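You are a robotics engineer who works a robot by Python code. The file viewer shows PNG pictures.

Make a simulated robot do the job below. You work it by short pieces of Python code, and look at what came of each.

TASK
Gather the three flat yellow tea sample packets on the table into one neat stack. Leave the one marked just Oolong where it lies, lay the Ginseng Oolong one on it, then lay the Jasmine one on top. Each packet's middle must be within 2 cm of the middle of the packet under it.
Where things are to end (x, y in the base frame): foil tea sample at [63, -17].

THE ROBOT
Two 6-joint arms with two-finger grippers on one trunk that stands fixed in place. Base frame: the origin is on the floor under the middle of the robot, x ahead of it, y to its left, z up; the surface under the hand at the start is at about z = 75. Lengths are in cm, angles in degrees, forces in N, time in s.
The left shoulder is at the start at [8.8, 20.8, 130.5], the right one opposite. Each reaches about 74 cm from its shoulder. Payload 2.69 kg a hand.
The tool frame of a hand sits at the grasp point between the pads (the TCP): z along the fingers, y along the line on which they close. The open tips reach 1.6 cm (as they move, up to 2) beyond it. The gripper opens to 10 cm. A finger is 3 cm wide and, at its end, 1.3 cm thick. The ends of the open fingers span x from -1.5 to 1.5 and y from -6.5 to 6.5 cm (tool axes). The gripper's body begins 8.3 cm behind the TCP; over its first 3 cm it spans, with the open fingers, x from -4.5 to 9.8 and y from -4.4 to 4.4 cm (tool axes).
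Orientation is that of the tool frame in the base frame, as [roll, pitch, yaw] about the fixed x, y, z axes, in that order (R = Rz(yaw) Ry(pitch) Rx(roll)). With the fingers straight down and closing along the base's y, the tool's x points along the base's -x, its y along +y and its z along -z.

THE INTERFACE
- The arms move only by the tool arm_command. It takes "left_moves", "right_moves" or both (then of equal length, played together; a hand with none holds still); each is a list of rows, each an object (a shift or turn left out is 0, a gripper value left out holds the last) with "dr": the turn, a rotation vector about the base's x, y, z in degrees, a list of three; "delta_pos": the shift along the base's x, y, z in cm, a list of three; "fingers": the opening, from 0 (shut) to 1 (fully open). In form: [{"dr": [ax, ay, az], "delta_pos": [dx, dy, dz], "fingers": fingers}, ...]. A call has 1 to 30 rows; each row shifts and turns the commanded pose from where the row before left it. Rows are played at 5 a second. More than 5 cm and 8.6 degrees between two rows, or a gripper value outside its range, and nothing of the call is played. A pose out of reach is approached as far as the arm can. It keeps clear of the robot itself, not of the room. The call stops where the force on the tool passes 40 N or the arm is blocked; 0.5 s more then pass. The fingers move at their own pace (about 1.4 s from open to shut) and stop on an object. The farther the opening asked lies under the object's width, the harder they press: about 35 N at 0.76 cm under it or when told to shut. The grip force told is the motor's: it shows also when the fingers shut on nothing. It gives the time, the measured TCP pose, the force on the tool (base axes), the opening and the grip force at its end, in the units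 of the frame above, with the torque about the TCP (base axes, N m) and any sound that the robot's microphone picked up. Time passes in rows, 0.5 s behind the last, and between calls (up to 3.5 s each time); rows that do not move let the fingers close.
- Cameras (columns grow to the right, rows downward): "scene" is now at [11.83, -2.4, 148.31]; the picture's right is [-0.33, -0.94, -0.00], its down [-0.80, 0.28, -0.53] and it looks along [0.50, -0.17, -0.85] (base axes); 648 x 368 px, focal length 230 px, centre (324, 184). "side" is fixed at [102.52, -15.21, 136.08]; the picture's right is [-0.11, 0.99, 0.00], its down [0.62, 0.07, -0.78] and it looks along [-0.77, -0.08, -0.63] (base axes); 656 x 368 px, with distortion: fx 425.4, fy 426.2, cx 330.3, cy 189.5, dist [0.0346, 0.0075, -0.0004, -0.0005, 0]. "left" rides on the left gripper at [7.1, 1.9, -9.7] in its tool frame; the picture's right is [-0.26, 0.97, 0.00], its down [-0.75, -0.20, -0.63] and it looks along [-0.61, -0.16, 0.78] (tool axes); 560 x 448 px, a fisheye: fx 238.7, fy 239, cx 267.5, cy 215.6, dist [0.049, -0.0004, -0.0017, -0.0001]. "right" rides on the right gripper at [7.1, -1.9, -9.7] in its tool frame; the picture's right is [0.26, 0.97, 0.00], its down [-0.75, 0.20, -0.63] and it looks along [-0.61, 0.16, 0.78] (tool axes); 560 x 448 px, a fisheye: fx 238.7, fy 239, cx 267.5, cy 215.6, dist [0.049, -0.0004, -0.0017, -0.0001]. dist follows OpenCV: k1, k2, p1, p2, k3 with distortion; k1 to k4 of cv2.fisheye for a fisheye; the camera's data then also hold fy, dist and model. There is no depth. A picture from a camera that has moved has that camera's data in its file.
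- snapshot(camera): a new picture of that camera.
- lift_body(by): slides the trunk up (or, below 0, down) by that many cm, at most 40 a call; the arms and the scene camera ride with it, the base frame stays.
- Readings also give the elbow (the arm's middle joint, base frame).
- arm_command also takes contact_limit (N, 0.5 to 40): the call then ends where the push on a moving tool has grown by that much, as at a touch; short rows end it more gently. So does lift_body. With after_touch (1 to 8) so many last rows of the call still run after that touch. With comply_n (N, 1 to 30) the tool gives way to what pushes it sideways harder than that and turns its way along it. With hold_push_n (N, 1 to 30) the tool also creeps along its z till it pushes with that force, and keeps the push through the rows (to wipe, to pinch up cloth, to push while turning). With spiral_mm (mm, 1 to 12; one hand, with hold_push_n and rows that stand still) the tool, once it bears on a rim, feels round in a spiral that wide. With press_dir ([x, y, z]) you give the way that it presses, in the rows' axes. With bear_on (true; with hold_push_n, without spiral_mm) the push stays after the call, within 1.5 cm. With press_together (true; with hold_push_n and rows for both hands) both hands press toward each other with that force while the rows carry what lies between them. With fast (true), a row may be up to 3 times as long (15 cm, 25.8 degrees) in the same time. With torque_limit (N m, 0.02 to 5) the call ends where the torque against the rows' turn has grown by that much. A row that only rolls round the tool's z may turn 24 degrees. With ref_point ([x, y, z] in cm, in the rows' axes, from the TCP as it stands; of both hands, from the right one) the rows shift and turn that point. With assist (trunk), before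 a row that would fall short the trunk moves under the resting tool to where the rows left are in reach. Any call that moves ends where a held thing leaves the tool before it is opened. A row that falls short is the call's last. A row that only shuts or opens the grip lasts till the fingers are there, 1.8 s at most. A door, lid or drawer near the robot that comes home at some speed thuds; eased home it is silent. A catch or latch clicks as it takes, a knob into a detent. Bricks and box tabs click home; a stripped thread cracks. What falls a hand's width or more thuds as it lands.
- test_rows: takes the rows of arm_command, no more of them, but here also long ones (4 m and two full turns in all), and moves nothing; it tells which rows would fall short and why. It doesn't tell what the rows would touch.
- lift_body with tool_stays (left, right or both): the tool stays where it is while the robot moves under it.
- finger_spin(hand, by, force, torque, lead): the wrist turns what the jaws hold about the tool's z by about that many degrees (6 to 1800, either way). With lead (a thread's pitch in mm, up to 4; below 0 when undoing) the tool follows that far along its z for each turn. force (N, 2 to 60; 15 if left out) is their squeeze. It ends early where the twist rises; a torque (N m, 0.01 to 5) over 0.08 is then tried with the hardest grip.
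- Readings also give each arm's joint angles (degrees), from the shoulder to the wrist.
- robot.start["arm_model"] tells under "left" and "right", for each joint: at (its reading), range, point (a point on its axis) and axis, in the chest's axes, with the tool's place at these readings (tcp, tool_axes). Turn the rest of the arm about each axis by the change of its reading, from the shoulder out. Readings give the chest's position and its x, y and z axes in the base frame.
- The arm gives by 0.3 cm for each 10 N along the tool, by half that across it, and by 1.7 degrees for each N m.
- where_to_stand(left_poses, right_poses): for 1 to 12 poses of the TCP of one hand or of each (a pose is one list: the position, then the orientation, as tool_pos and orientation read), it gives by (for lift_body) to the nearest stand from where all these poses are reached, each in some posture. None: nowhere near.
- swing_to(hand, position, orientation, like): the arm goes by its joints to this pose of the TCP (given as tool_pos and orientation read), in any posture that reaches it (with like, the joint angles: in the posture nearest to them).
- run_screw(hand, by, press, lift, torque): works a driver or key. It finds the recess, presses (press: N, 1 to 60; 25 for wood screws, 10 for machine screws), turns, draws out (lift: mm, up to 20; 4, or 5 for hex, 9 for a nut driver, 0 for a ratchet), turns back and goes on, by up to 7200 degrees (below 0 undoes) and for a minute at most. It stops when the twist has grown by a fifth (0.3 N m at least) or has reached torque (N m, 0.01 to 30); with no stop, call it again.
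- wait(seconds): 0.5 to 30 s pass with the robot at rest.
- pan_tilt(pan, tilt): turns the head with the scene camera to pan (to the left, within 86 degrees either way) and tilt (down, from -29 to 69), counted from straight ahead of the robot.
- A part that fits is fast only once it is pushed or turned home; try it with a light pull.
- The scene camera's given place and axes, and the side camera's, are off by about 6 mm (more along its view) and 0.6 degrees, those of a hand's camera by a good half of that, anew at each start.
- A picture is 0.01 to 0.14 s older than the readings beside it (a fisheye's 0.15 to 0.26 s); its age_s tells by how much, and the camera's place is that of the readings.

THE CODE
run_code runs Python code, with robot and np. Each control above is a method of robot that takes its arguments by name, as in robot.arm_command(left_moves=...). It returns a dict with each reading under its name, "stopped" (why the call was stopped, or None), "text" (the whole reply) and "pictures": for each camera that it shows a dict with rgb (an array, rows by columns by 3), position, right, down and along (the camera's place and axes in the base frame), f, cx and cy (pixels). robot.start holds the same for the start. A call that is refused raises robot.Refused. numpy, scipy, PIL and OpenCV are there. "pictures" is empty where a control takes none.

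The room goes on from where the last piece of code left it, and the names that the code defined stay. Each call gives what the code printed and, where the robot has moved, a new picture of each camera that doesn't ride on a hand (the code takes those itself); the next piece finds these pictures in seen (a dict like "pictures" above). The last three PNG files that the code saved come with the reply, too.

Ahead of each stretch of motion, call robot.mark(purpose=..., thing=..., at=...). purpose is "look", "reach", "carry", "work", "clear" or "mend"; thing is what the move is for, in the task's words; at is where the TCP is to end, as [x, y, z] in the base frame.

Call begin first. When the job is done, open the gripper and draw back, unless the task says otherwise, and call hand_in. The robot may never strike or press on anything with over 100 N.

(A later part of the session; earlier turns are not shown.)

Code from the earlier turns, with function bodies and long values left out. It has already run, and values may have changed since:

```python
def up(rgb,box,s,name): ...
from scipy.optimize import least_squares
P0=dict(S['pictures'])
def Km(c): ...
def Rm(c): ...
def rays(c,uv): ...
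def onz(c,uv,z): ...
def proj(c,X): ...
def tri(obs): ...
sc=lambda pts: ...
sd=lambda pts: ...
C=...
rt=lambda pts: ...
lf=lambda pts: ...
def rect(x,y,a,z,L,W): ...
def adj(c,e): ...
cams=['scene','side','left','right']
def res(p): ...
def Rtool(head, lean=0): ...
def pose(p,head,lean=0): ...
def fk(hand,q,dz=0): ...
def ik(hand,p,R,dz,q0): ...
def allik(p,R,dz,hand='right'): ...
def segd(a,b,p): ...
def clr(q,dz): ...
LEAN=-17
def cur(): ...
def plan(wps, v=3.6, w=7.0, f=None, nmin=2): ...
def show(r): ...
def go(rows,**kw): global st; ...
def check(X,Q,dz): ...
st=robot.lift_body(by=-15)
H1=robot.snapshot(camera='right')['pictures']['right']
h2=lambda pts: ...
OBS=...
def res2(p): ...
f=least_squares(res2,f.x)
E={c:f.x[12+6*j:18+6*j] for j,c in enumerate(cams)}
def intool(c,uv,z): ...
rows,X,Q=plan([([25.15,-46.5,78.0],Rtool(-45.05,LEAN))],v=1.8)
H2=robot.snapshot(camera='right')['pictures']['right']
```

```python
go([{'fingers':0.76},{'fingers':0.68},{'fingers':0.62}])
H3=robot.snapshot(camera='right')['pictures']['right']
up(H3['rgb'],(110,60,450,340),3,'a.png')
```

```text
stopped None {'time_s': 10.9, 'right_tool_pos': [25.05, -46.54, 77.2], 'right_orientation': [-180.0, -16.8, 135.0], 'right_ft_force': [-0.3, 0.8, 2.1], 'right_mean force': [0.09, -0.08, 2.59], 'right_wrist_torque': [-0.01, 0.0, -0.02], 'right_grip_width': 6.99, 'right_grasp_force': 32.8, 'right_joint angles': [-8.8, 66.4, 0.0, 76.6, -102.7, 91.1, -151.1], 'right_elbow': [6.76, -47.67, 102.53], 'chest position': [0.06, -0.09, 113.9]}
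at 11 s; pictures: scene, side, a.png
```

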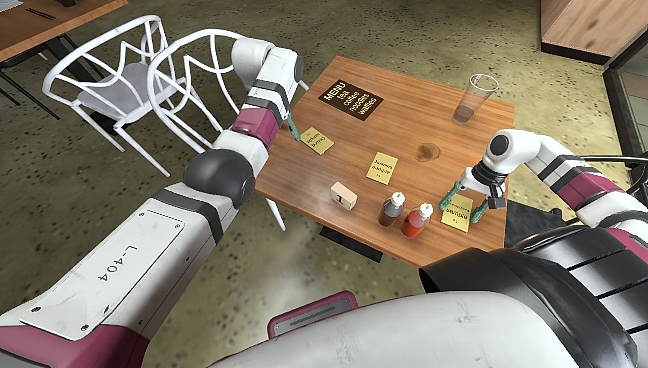

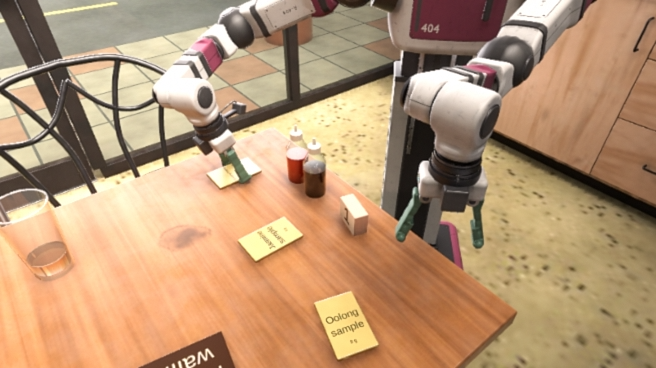

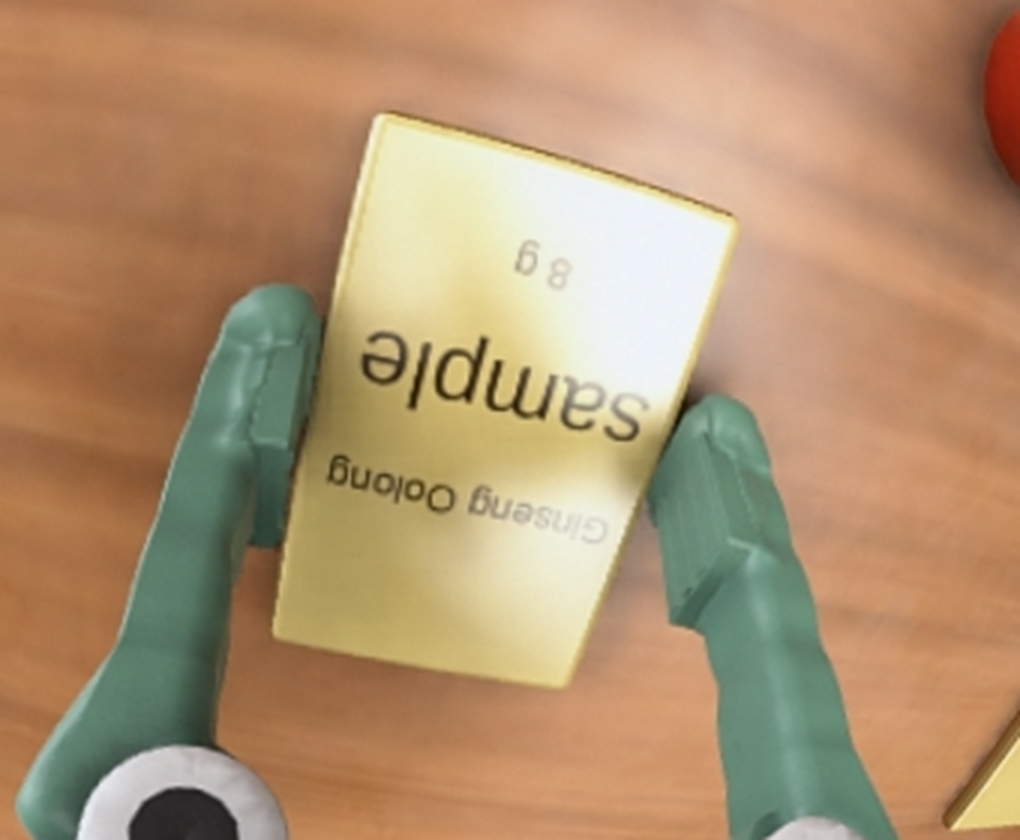

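```python
robot.mark(purpose='carry',thing='Ginseng Oolong tea sample packet',at=[63.2,-17.3,77.8])
rows,X,Q=plan([([25.6,-46.6,80.5],Rtool(-45.05,LEAN))],v=1.4)
go(rows)
H4=robot.snapshot(camera='right')['pictures']['right']
up(H4['rgb'],(110,60,450,340),3,'a.png')
if st['stopped'] is None and st['right_grip_width']>6.7 and st['right_grasp_force']>20:
    rows,X,Q=plan([([43,-42,85],Rtool(-90,LEAN)),([60,-21.5,83],Rtool(-145,LEAN)),([63.1,-17.4,80.3],Rtool(-152.6,LEAN))])
    t=robot.test_rows(right_moves=rows);print(len(rows),t['text'])
    if 'every row' in t['text']:
        go(rows)
        H5=robot.snapshot(camera='right')['pictures']['right']
        up(H5['rgb'],(110,30,450,340),3,'b.png')
```

```text
stopped None {'time_s': 12.2, 'right_tool_pos': [25.75, -46.52, 80.19], 'right_orientation': [-179.8, -17.2, 134.9], 'right_ft_force': [0.6, -0.1, 0.4], 'right_wrist_torque': [-0.02, 0.01, 0.02], 'right_grip_width': 6.99, 'right_grasp_force': 32.8, 'right_joint angles': [-8.7, 71.1, 0.0, 79.2, -98.0, 93.2, -148.6], 'right_elbow': [6.83, -48.58, 104.43], 'chest position': [0.09, -0.15, 113.9]}
18 every row is in reach
stopped None {'time_s': 16.2, 'right_tool_pos': [62.96, -17.17, 80.45], 'right_orientation': [179.9, -17.0, 27.4], 'right_ft_force': [-0.6, 0.1, -0.1], 'right_wrist_torque': [-0.02, -0.01, 0.0], 'right_grip_width': 6.99, 'right_grasp_force': 32.4, 'right_joint angles': [56.6, 17.0, 0.0, 33.5, -155.1, 74.8, -28.3], 'right_elbow': [33.96, -24.71, 101.59], 'chest position': [0.09, -0.13, 113.9]}
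at 16 s; pictures: scene, side, a.png, b.png
```

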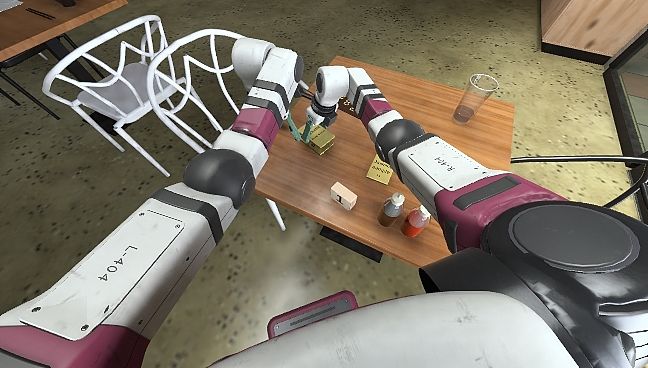

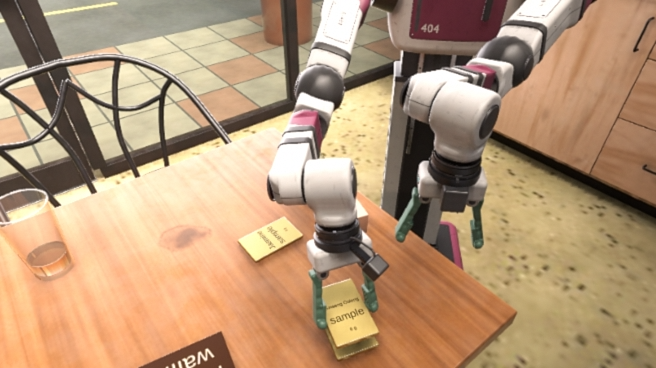

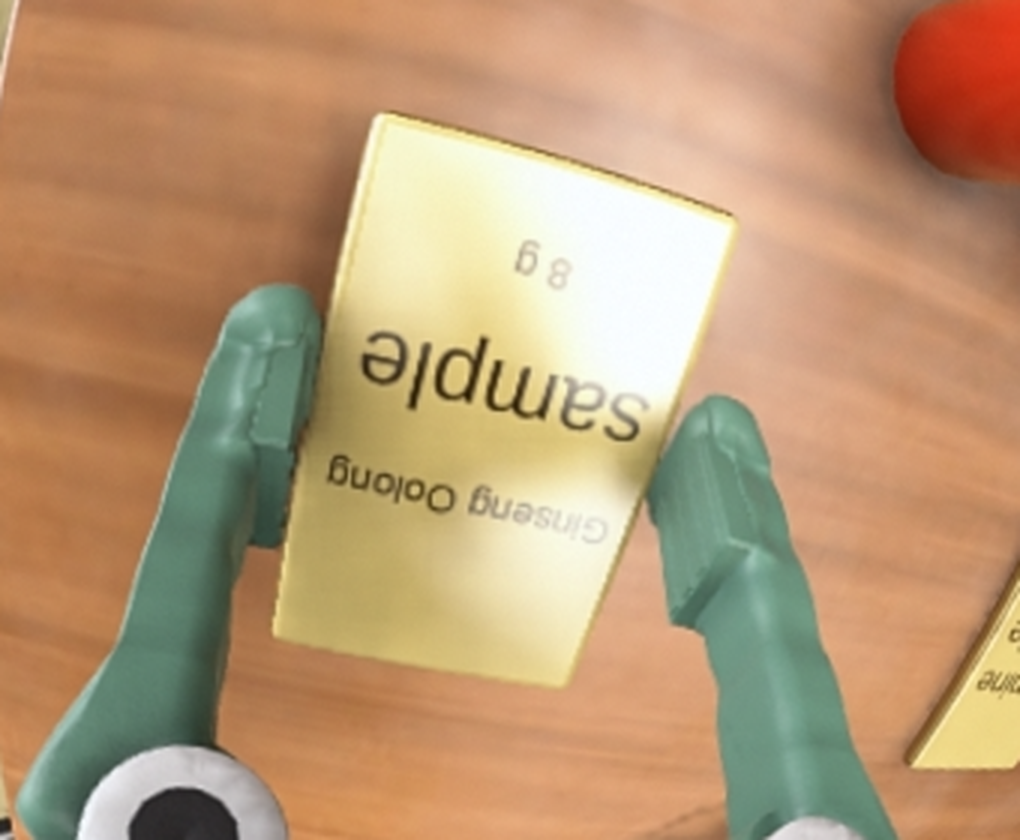

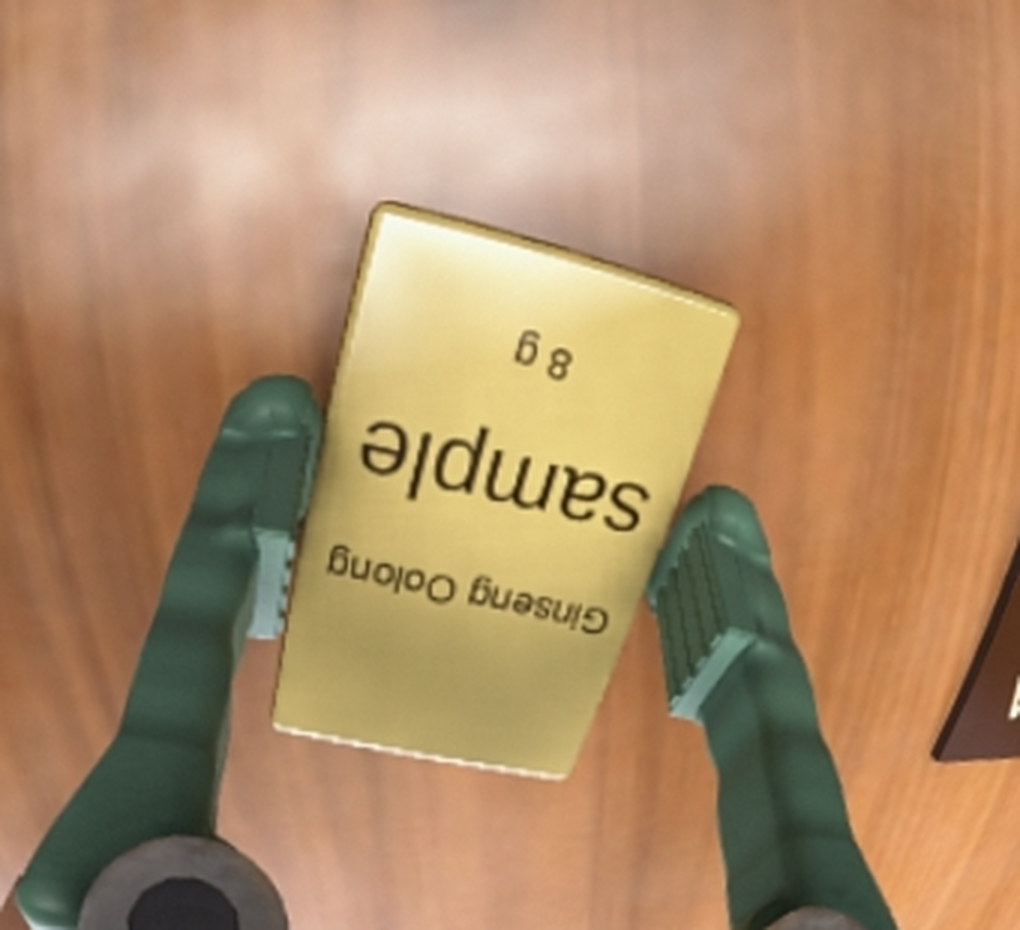

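```python
h3=lambda pts,y0=60:[(110+(x+.5)/3-.5,y0+(y+.5)/3-.5) for x,y in pts]
def desc(X):
    return X.mean(0),np.linalg.norm(X-np.roll(X,-1,0),axis=1),round(float(np.degrees(np.arctan2(*((X[0]+X[1]-X[2]-X[3])[[1,0]])))),2)
print('G on table',desc(onz(adj(H2,E['right']),h3([(576,693),(278,641),(384,112),(750,216)]),75.45)))
zt=75.45+(80.45-77.2)
XG=onz(adj(H5,E['right']),h3([(567,781),(272,729),(376,200),(742,309)],30),zt);print('held',desc(XG))
sdc=adj(seen['side'],E['side'])
print((proj(sdc,XG)-[300,265]+.5)*10)
print('O side',desc(onz(sdc,C['O']['side'],75.45)))
up(seen['side']['rgb'],(300,265,400,368),10,'a.png')
up(seen['scene']['rgb'],(280,100,360,170),12,'b.png')
```

```text
G on table (array([ 25.36, -46.77,  75.45]), array([ 6.89, 10.83,  6.84, 10.97]), -45.01)
held (array([ 62.58, -17.44,  78.7 ]), array([ 6.91, 11.01,  6.97, 11.04]), -152.83)
[[136.92 232.79]
 [523.01 115.  ]
 [811.44 658.31]
 [381.11 810.89]]
O side (array([ 62.99, -17.45,  75.45]), array([ 6.8 , 10.78,  6.8 , 10.74]), -152.44)
at 16 s; pictures: a.png, b.png
```

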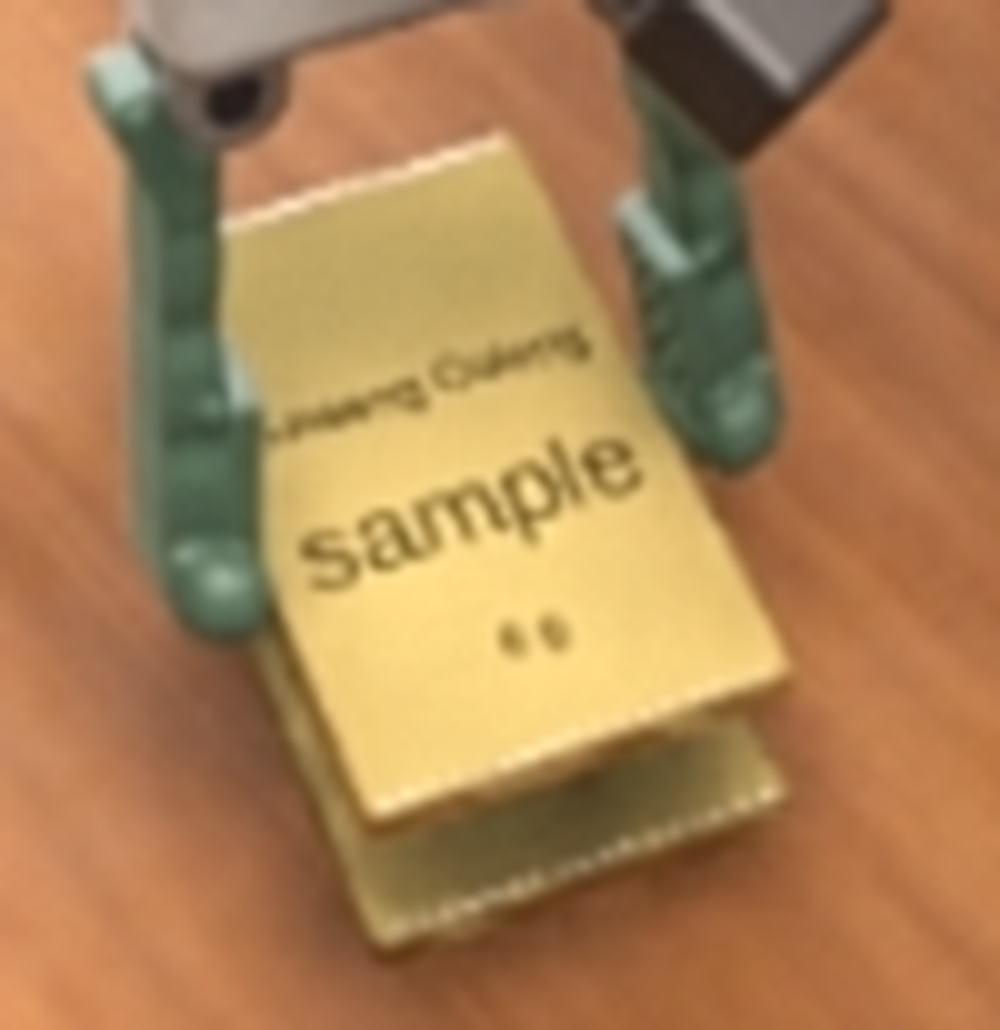

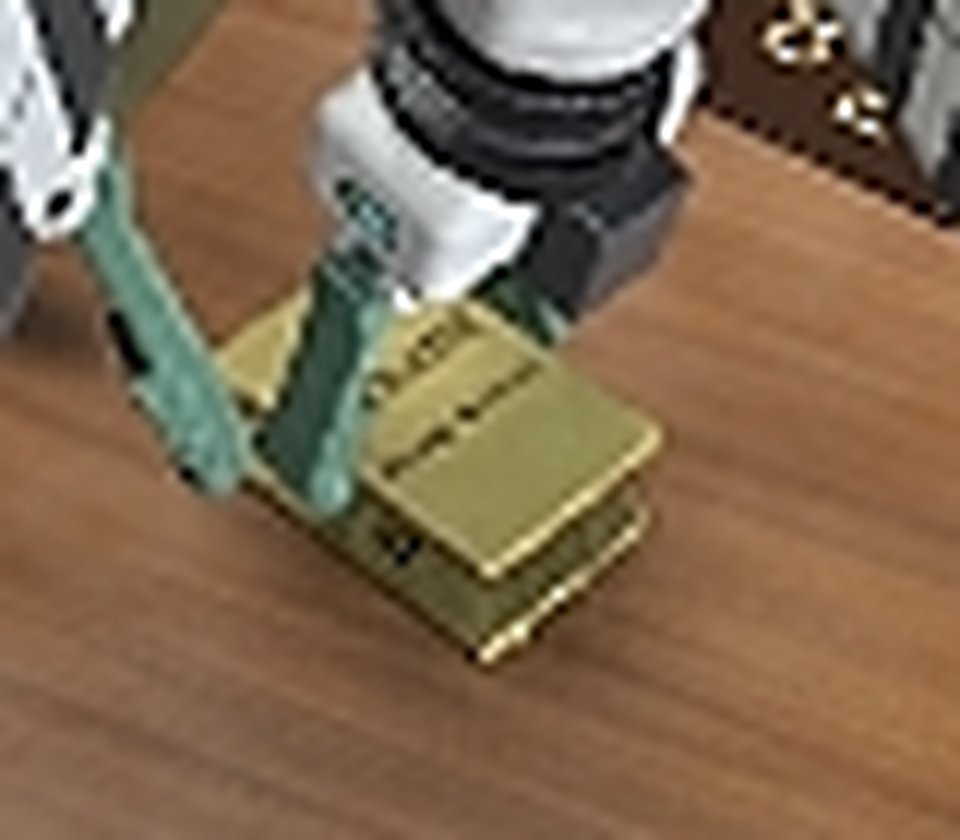

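```python
rows,X,Q=plan([([63.15,-17.02,78.5],Rtool(-152.5,LEAN))],v=1.0)
go(rows)
go([{'delta_pos':[0,0,-0.12]}]*11,contact_limit=2.5)
H6=robot.snapshot(camera='right')['pictures']['right']
up(H6['rgb'],(110,60,450,340),3,'a.png')
up(st['pictures']['side']['rgb'],(300,265,400,368),10,'b.png')
```

```text
stopped None {'time_s': 16.9, 'right_tool_pos': [63.27, -17.35, 78.34], 'right_orientation': [-180.0, -17.0, 27.5], 'right_ft_force': [0.4, 0.7, -0.2], 'right_wrist_torque': [-0.01, -0.05, -0.02], 'right_grip_width': 6.99, 'right_grasp_force': 32.6, 'right_joint angles': [59.0, 16.4, 0.0, 23.2, -154.3, 67.6, -31.4], 'right_elbow': [34.86, -24.15, 102.71], 'chest position': [0.11, 0.08, 114.11]}
stopped stopped in row 7 (right hand): the force on the tool changed by as much as was asked; the commanded pose now lies on the row's line, as far along as the tool got {'time_s': 18.8, 'right_tool_pos': [63.34, -17.34, 77.95], 'right_orientation': [-180.0, -17.0, 27.6], 'right_ft_force': [0.2, -1.0, -0.4], 'right_wrist_torque': [0.0, 0.04, 0.0], 'right_grip_width': 6.99, 'right_grasp_force': 32.6, 'right_joint angles': [60.2, 16.1, 0.0, 19.4, -154.0, 65.2, -32.4], 'right_elbow': [34.98, -23.74, 103.37], 'chest position': [0.07, 0.08, 114.11]}
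Traceback (most recent call last):
  File "code17", line 7, in <module>
    up(st['pictures']['side']['rgb'],(300,265,400,368),10,'b.png')
       ~~~~~~~~~~~~~~^^^^^^^^
KeyError: 'side'
at 19 s; pictures: scene, side, a.png
```

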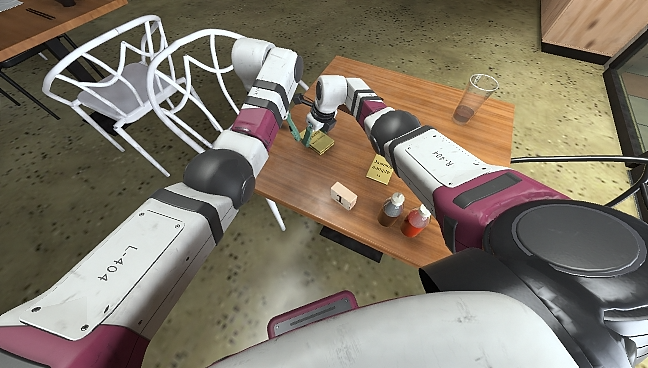

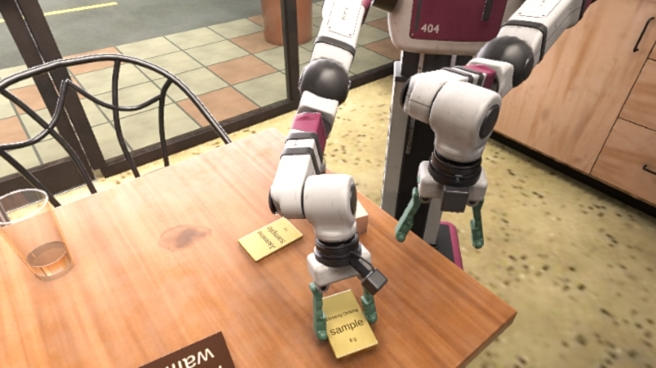

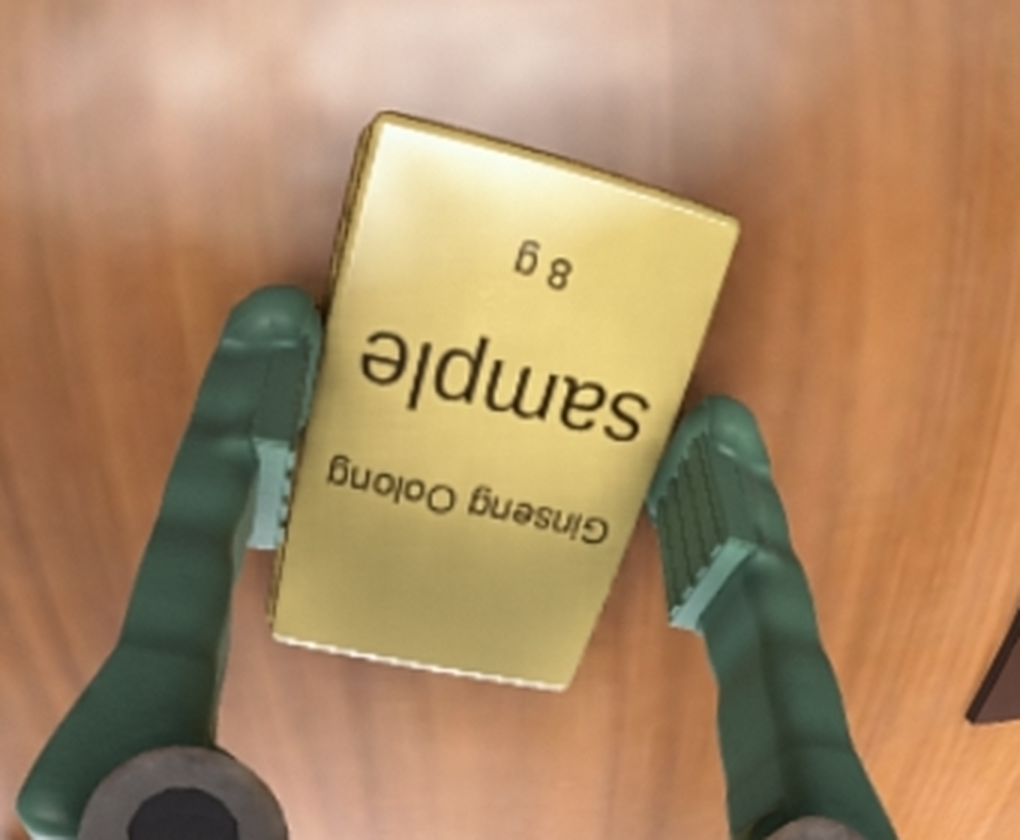

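```python
up(seen['side']['rgb'],(300,265,400,368),10,'b.png')
rows,X,Q=plan([([62.8,-17.6,81.5],Rtool(-152.5,LEAN)),([55,-28,83.5],Rtool(-100,LEAN)),([45.3,-33.3,80],Rtool(-44.6,LEAN))],f=0.86)
print(len(rows));check(X,Q,-15.0)
print(robot.test_rows(right_moves=rows)['text'])
```

```text
22
[ 63.3 -17.3  78. ] [  60.   16.   21. -154.   66.  -32.] 0.0 [15. 15. 16. 30.]
[ 63.3 -17.4  78.7] [  58.   16.   25. -154.   69.  -31.] 0.0 [14. 14. 16. 30.]
[ 63.  -17.5  80.8] [  56.   17.   35. -155.   76.  -28.] 0.0 [13. 13. 16. 30.]
[ 62.4 -17.9  81.8] [  54.   18.   41. -154.   80.  -27.] 0.0 [12. 12. 15. 30.]
[ 61.8 -18.6  82.2] [  53.   19.   45. -153.   83.  -30.] 0.0 [12. 12. 15. 30.]
[ 61.  -19.7  82.6] [  51.   21.   48. -150.   85.  -35.] 0.0 [11. 11. 14. 29.]
[ 60.1 -21.   82.9] [  50.   24.   49. -147.   87.  -42.] 0.0 [11. 11. 14. 28.]
[ 59.2 -22.5  83.1] [  48.   26.   50. -144.   89.  -50.] 0.0 [12. 12. 15. 27.]
[ 58.3 -24.   83.3] [  48.   28.   50. -141.   91.  -59.] 0.0 [12. 12. 15. 27.]
[ 57.3 -25.4  83.4] [  47.   30.   49. -138.   93.  -68.] 0.0 [12. 12. 15. 26.]
[ 56.3 -26.7  83.5] [  47.   32.   48. -136.   95.  -77.] 0.0 [13. 13. 16. 26.]
[ 55.3 -27.7  83.5] [  46.   34.   47. -135.   97.  -85.] 0.0 [13. 13. 16. 25.]
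[ 54.4 -28.5  83.5] [  46.   35.   48. -134.   98.  -91.] 0.0 [13. 13. 17. 25.]
[ 53.4 -29.2  83.4] [  45.   36.   48. -133.  100.  -97.] 0.0 [13. 13. 17. 24.]
[ 52.4 -29.9  83.2] [  44.   36.   48. -133.  102. -104.] 0.0 [13. 13. 17. 23.]
[ 51.4 -30.6  82.9] [  43.   37.   49. -133.  103. -110.] 0.0 [13. 13. 17. 22.]
[ 50.4 -31.2  82.6] [  42.   38.   50. -133.  105. -116.] 0.0 [12. 12. 16. 22.]
[ 49.4 -31.8  82.2] [  41.   38.   51. -133.  106. -122.] 0.0 [12. 12. 16. 21.]
[ 48.3 -32.3  81.7] [  39.   39.   52. -133.  108. -128.] 0.0 [12. 12. 16. 20.]
[ 47.3 -32.7  81.1] [  38.   39.   53. -134.  109. -133.] 0.0 [12. 12. 15. 20.]
[ 46.2 -33.1  80.5] [  36.   39.   55. -135.  110. -139.] 0.0 [11. 11. 15. 19.]
[ 45.5 -33.2  80.1] [  35.   39.   57. -135.  111. -142.] 0.0 [11. 11. 14. 19.]
[ 45.3 -33.3  80. ] [  35.   39.   57. -135.  111. -143.] 0.0 [11. 11. 14. 19.]
every row is in reach
at 19 s; pictures: scene, side, b.png
```

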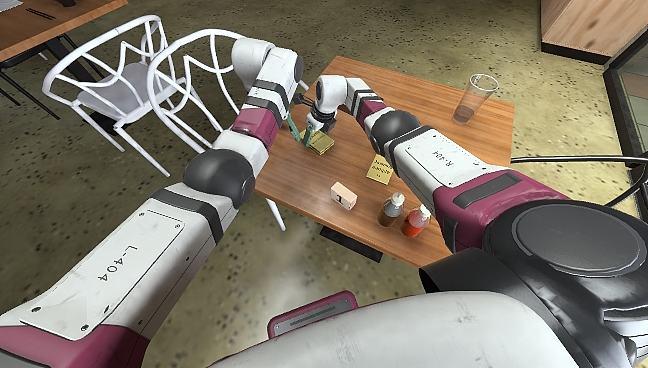

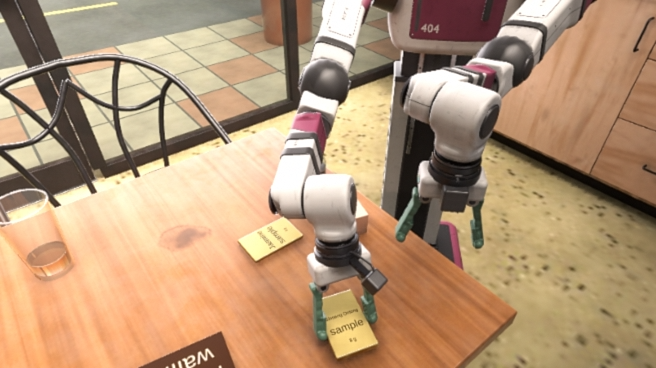

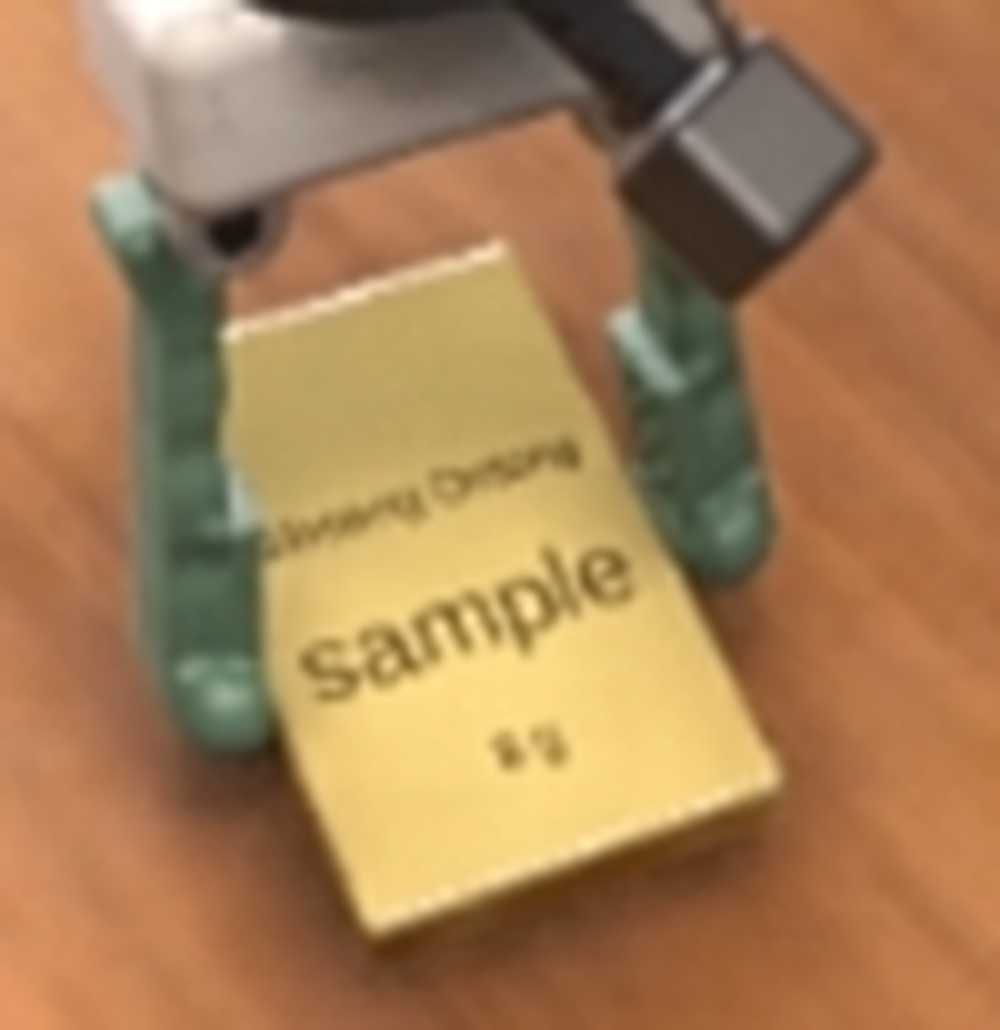

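```python
robot.mark(purpose='clear',thing='Ginseng Oolong tea sample packet',at=[63.3,-17.3,78.0])
go([{'fingers':0.86}])
if st['right_grip_width']>8.2:
    robot.mark(purpose='reach',thing='Jasmine tea sample packet',at=[45.3,-33.3,77.0])
    rows,X,Q=plan([([62.8,-17.6,81.5],Rtool(-152.5,LEAN)),([55,-28,83.5],Rtool(-100,LEAN)),([45.3,-33.3,79.6],Rtool(-44.6,LEAN))],f=0.86)
    go(rows)
H7=robot.snapshot(camera='right')['pictures']['right']
up(H7['rgb'],(110,60,450,340),3,'a.png')
up(robot.snapshot(camera='side')['pictures']['side']['rgb'],(300,265,400,368),10,'b.png')
```

```text
stopped None {'time_s': 19.6, 'right_tool_pos': [63.35, -17.36, 77.93], 'right_orientation': [179.9, -16.9, 27.6], 'right_ft_force': [1.0, -0.2, 0.3], 'right_mean force': [0.17, 0.06, 0.47], 'right_wrist_torque': [0.0, -0.01, -0.02], 'right_grip_width': 8.56, 'right_grasp_force': 0.1, 'right_joint angles': [60.2, 16.1, 0.0, 19.4, -154.0, 65.1, -32.5], 'right_elbow': [34.89, -23.57, 103.8], 'chest position': [0.09, 0.08, 114.11]}
stopped None {'time_s': 24.4, 'right_tool_pos': [45.2, -33.17, 79.59], 'right_orientation': [179.8, -17.1, 135.4], 'right_ft_force': [-0.1, 0.4, 0.2], 'right_wrist_torque': [-0.02, 0.0, 0.0], 'right_grip_width': 8.56, 'right_grasp_force': 0.1, 'right_joint angles': [34.7, 38.6, 0.0, 56.1, -135.3, 109.8, -143.4], 'right_elbow': [25.69, -37.36, 98.18], 'chest position': [0.1, 0.07, 114.11]}
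at 24 s; pictures: scene, side, a.png, b.png
```

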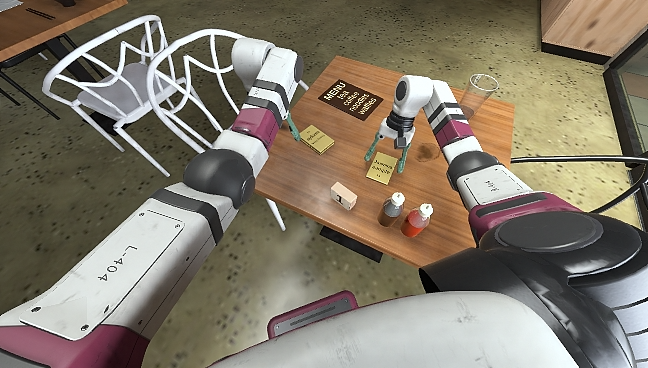

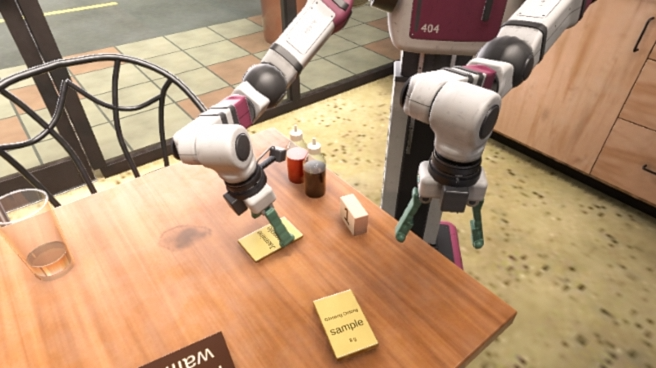

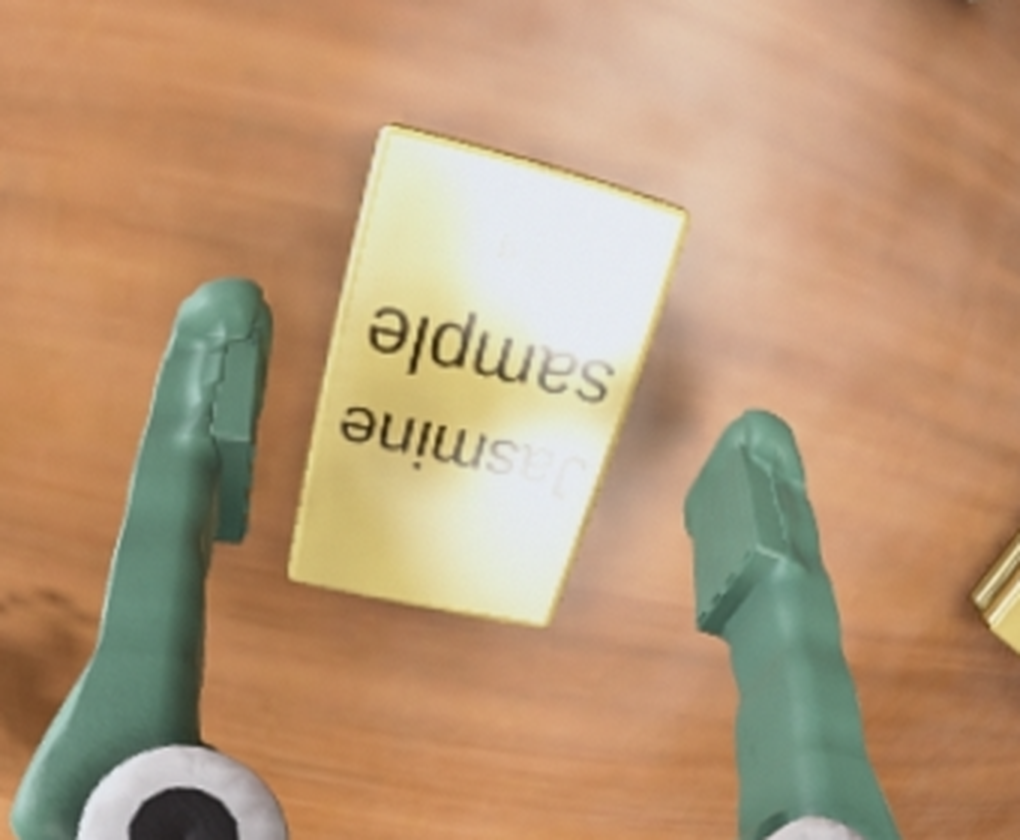

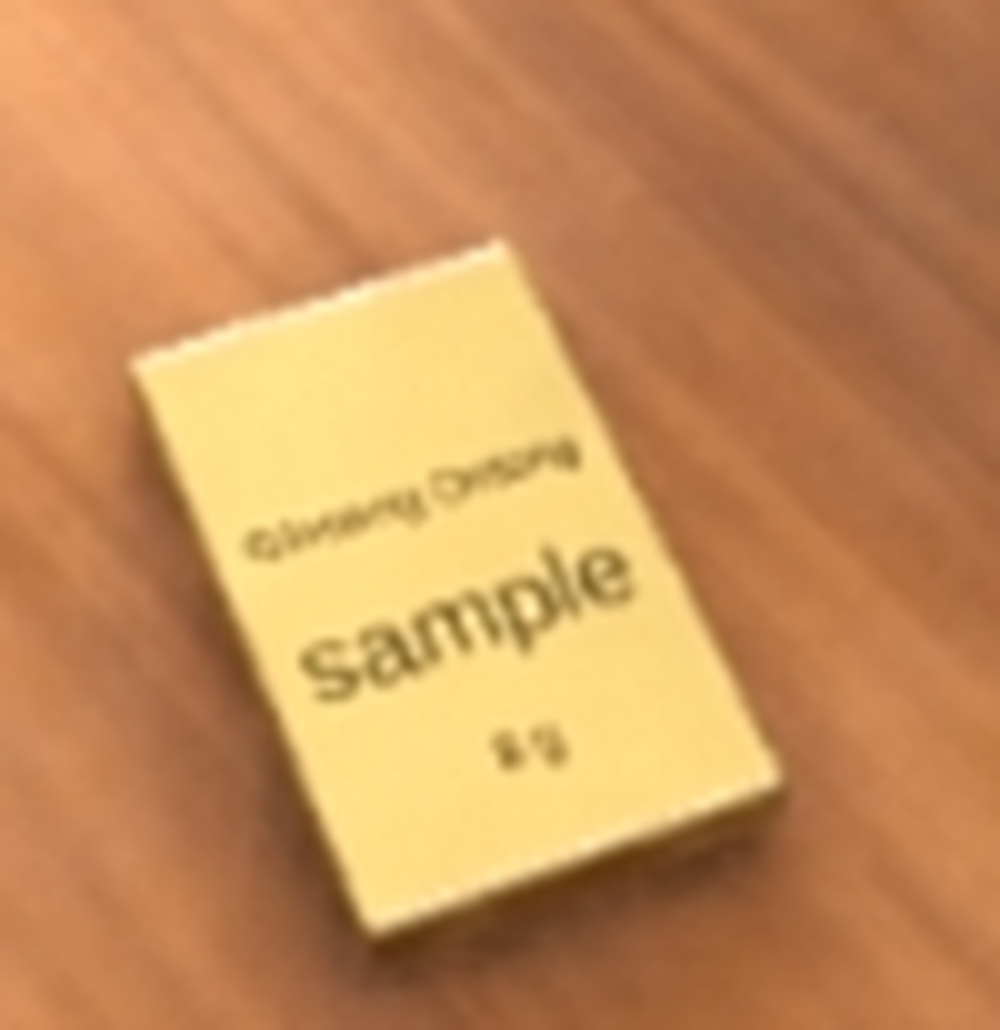

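```python
XJ=onz(adj(H7,E['right']),h3([(548,628),(287,579),(383,123),(690,211)]),75.5);cJ,_,aJ=desc(XJ);print(desc(XJ))
s10=lambda pts:[(300+(x+.5)/10-.5,265+(y+.5)/10-.5) for x,y in pts]
print('G placed',desc(onz(sdc,s10([(131,362),(502,238),(785,782),(371,935)]),76.1)))
u=np.array([np.cos(np.radians(aJ)),np.sin(np.radians(aJ)),0]);v=np.array([-u[1],u[0],0])
g=cJ-0.4*u+0.08*v;print(g)
assert np.linalg.norm(g[:2]-[45.3,-33.3])<0.8
robot.mark(purpose='reach',thing='Jasmine tea sample packet',at=[float(g[0]),float(g[1]),77.0])
rows,X,Q=plan([([g[0],g[1],77.7],Rtool(aJ,LEAN))],v=1.0)
go(rows)
go([{'delta_pos':[0,0,-0.12]}]*11,contact_limit=2.5)
if st['stopped'] and st['right_tool_pos'][2]<77.3:
    go([{'fingers':0.72},{'fingers':0.63}])
H8=robot.snapshot(camera='right')['pictures']['right']
up(H8['rgb'],(110,60,450,340),3,'a.png')
```

```text
(array([ 45.28, -33.49,  75.5 ]), array([ 6.78, 10.77,  6.75, 10.78]), -44.95)
G placed (array([ 63.13, -17.58,  76.1 ]), array([ 6.8 , 10.94,  6.84, 10.86]), -152.44)
[ 45.05 -33.15  75.5 ]
stopped None {'time_s': 25.2, 'right_tool_pos': [45.02, -33.21, 77.57], 'right_orientation': [-179.7, -17.0, 135.3], 'right_ft_force': [0.0, 0.5, 0.7], 'right_wrist_torque': [-0.02, 0.02, 0.01], 'right_grip_width': 8.56, 'right_grasp_force': 0.1, 'right_joint angles': [34.1, 37.2, 0.0, 53.8, -137.2, 107.2, -144.8], 'right_elbow': [25.55, -36.51, 97.52], 'chest position': [0.1, 0.07, 114.11]}
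stopped stopped in row 8 (right hand): the force on the tool changed by as much as was asked; the commanded pose now lies on the row's line, as far along as the tool got {'time_s': 27.4, 'right_tool_pos': [45.23, -33.13, 77.1], 'right_orientation': [-179.7, -16.9, 135.2], 'right_ft_force': [0.6, 0.1, 1.4], 'right_wrist_torque': [0.04, -0.05, 0.0], 'right_grip_width': 8.56, 'right_grasp_force': 0.4, 'right_joint angles': [33.9, 36.9, 0.0, 52.8, -137.6, 106.1, -145.5], 'right_elbow': [25.73, -36.54, 97.34], 'chest position': [0.07, 0.09, 114.11]}
stopped None {'time_s': 29.1, 'right_tool_pos': [45.07, -33.12, 77.16], 'right_orientation': [-179.9, -17.1, 135.3], 'right_ft_force': [-0.4, 0.2, 2.8], 'right_mean force': [0.12, 0.13, 2.33], 'right_wrist_torque': [0.04, 0.02, -0.03], 'right_grip_width': 6.98, 'right_grasp_force': 20.7, 'right_joint angles': [34.0, 37.0, 0.0, 52.8, -137.4, 106.2, -145.6], 'right_elbow': [25.51, -36.35, 97.33], 'chest position': [-0.1, -0.01, 113.94]}
at 29 s; pictures: scene, side, a.png
```

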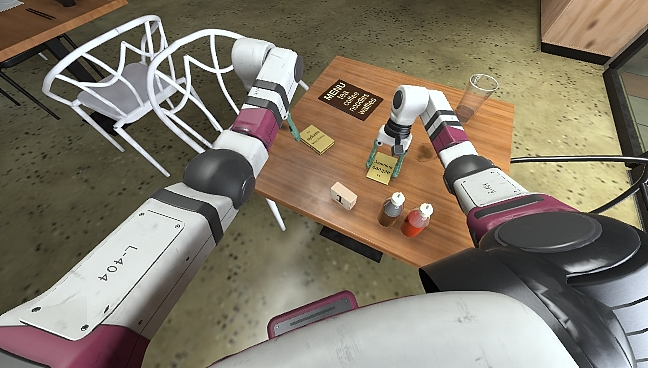

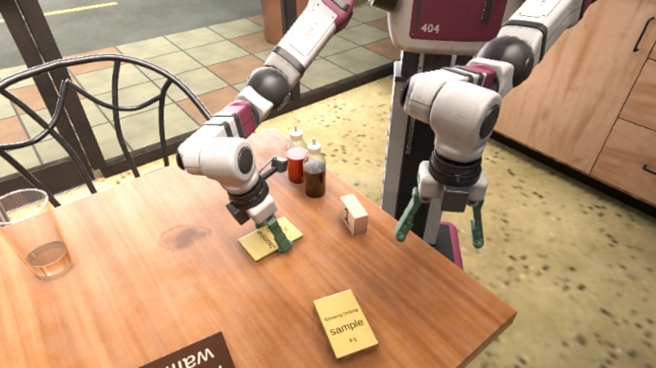

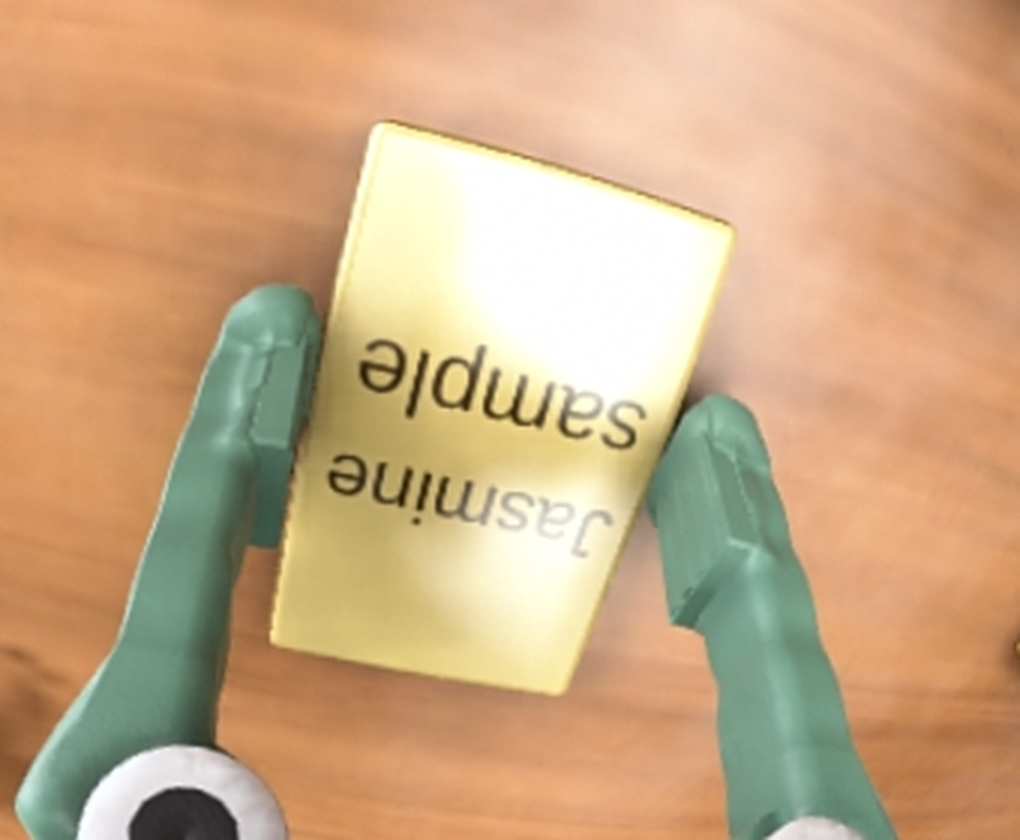

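```python
robot.mark(purpose='carry',thing='Jasmine tea sample packet',at=[63.35,-17.25,78.5])
rows,X,Q=plan([([45.8,-33.0,79.5],Rtool(-46,LEAN)),([55,-28,82.5],Rtool(-100,LEAN)),([62.4,-18.6,81.2],Rtool(-148,LEAN)),([63.35,-17.25,79.6],Rtool(-152.5,LEAN))])
t=robot.test_rows(right_moves=rows);print(len(rows),t['text'])
if 'every row' in t['text']:
    go(rows)
H9=robot.snapshot(camera='right')['pictures']['right']
up(H9['rgb'],(110,60,450,340),3,'a.png')
up(robot.snapshot(camera='side')['pictures']['side']['rgb'],(300,265,400,368),10,'b.png')
```

```text
20 every row is in reach
stopped None {'time_s': 33.4, 'right_tool_pos': [63.35, -17.19, 79.44], 'right_orientation': [179.9, -16.9, 27.6], 'right_ft_force': [1.1, 0.1, 0.2], 'right_wrist_torque': [0.0, 0.01, -0.02], 'right_grip_width': 6.98, 'right_grasp_force': 21.6, 'right_joint angles': [58.7, 16.6, 0.0, 26.4, -154.7, 70.3, -30.2], 'right_elbow': [34.49, -24.38, 102.37], 'chest position': [0.09, 0.08, 114.05]}
at 33 s; pictures: scene, side, a.png, b.png
```

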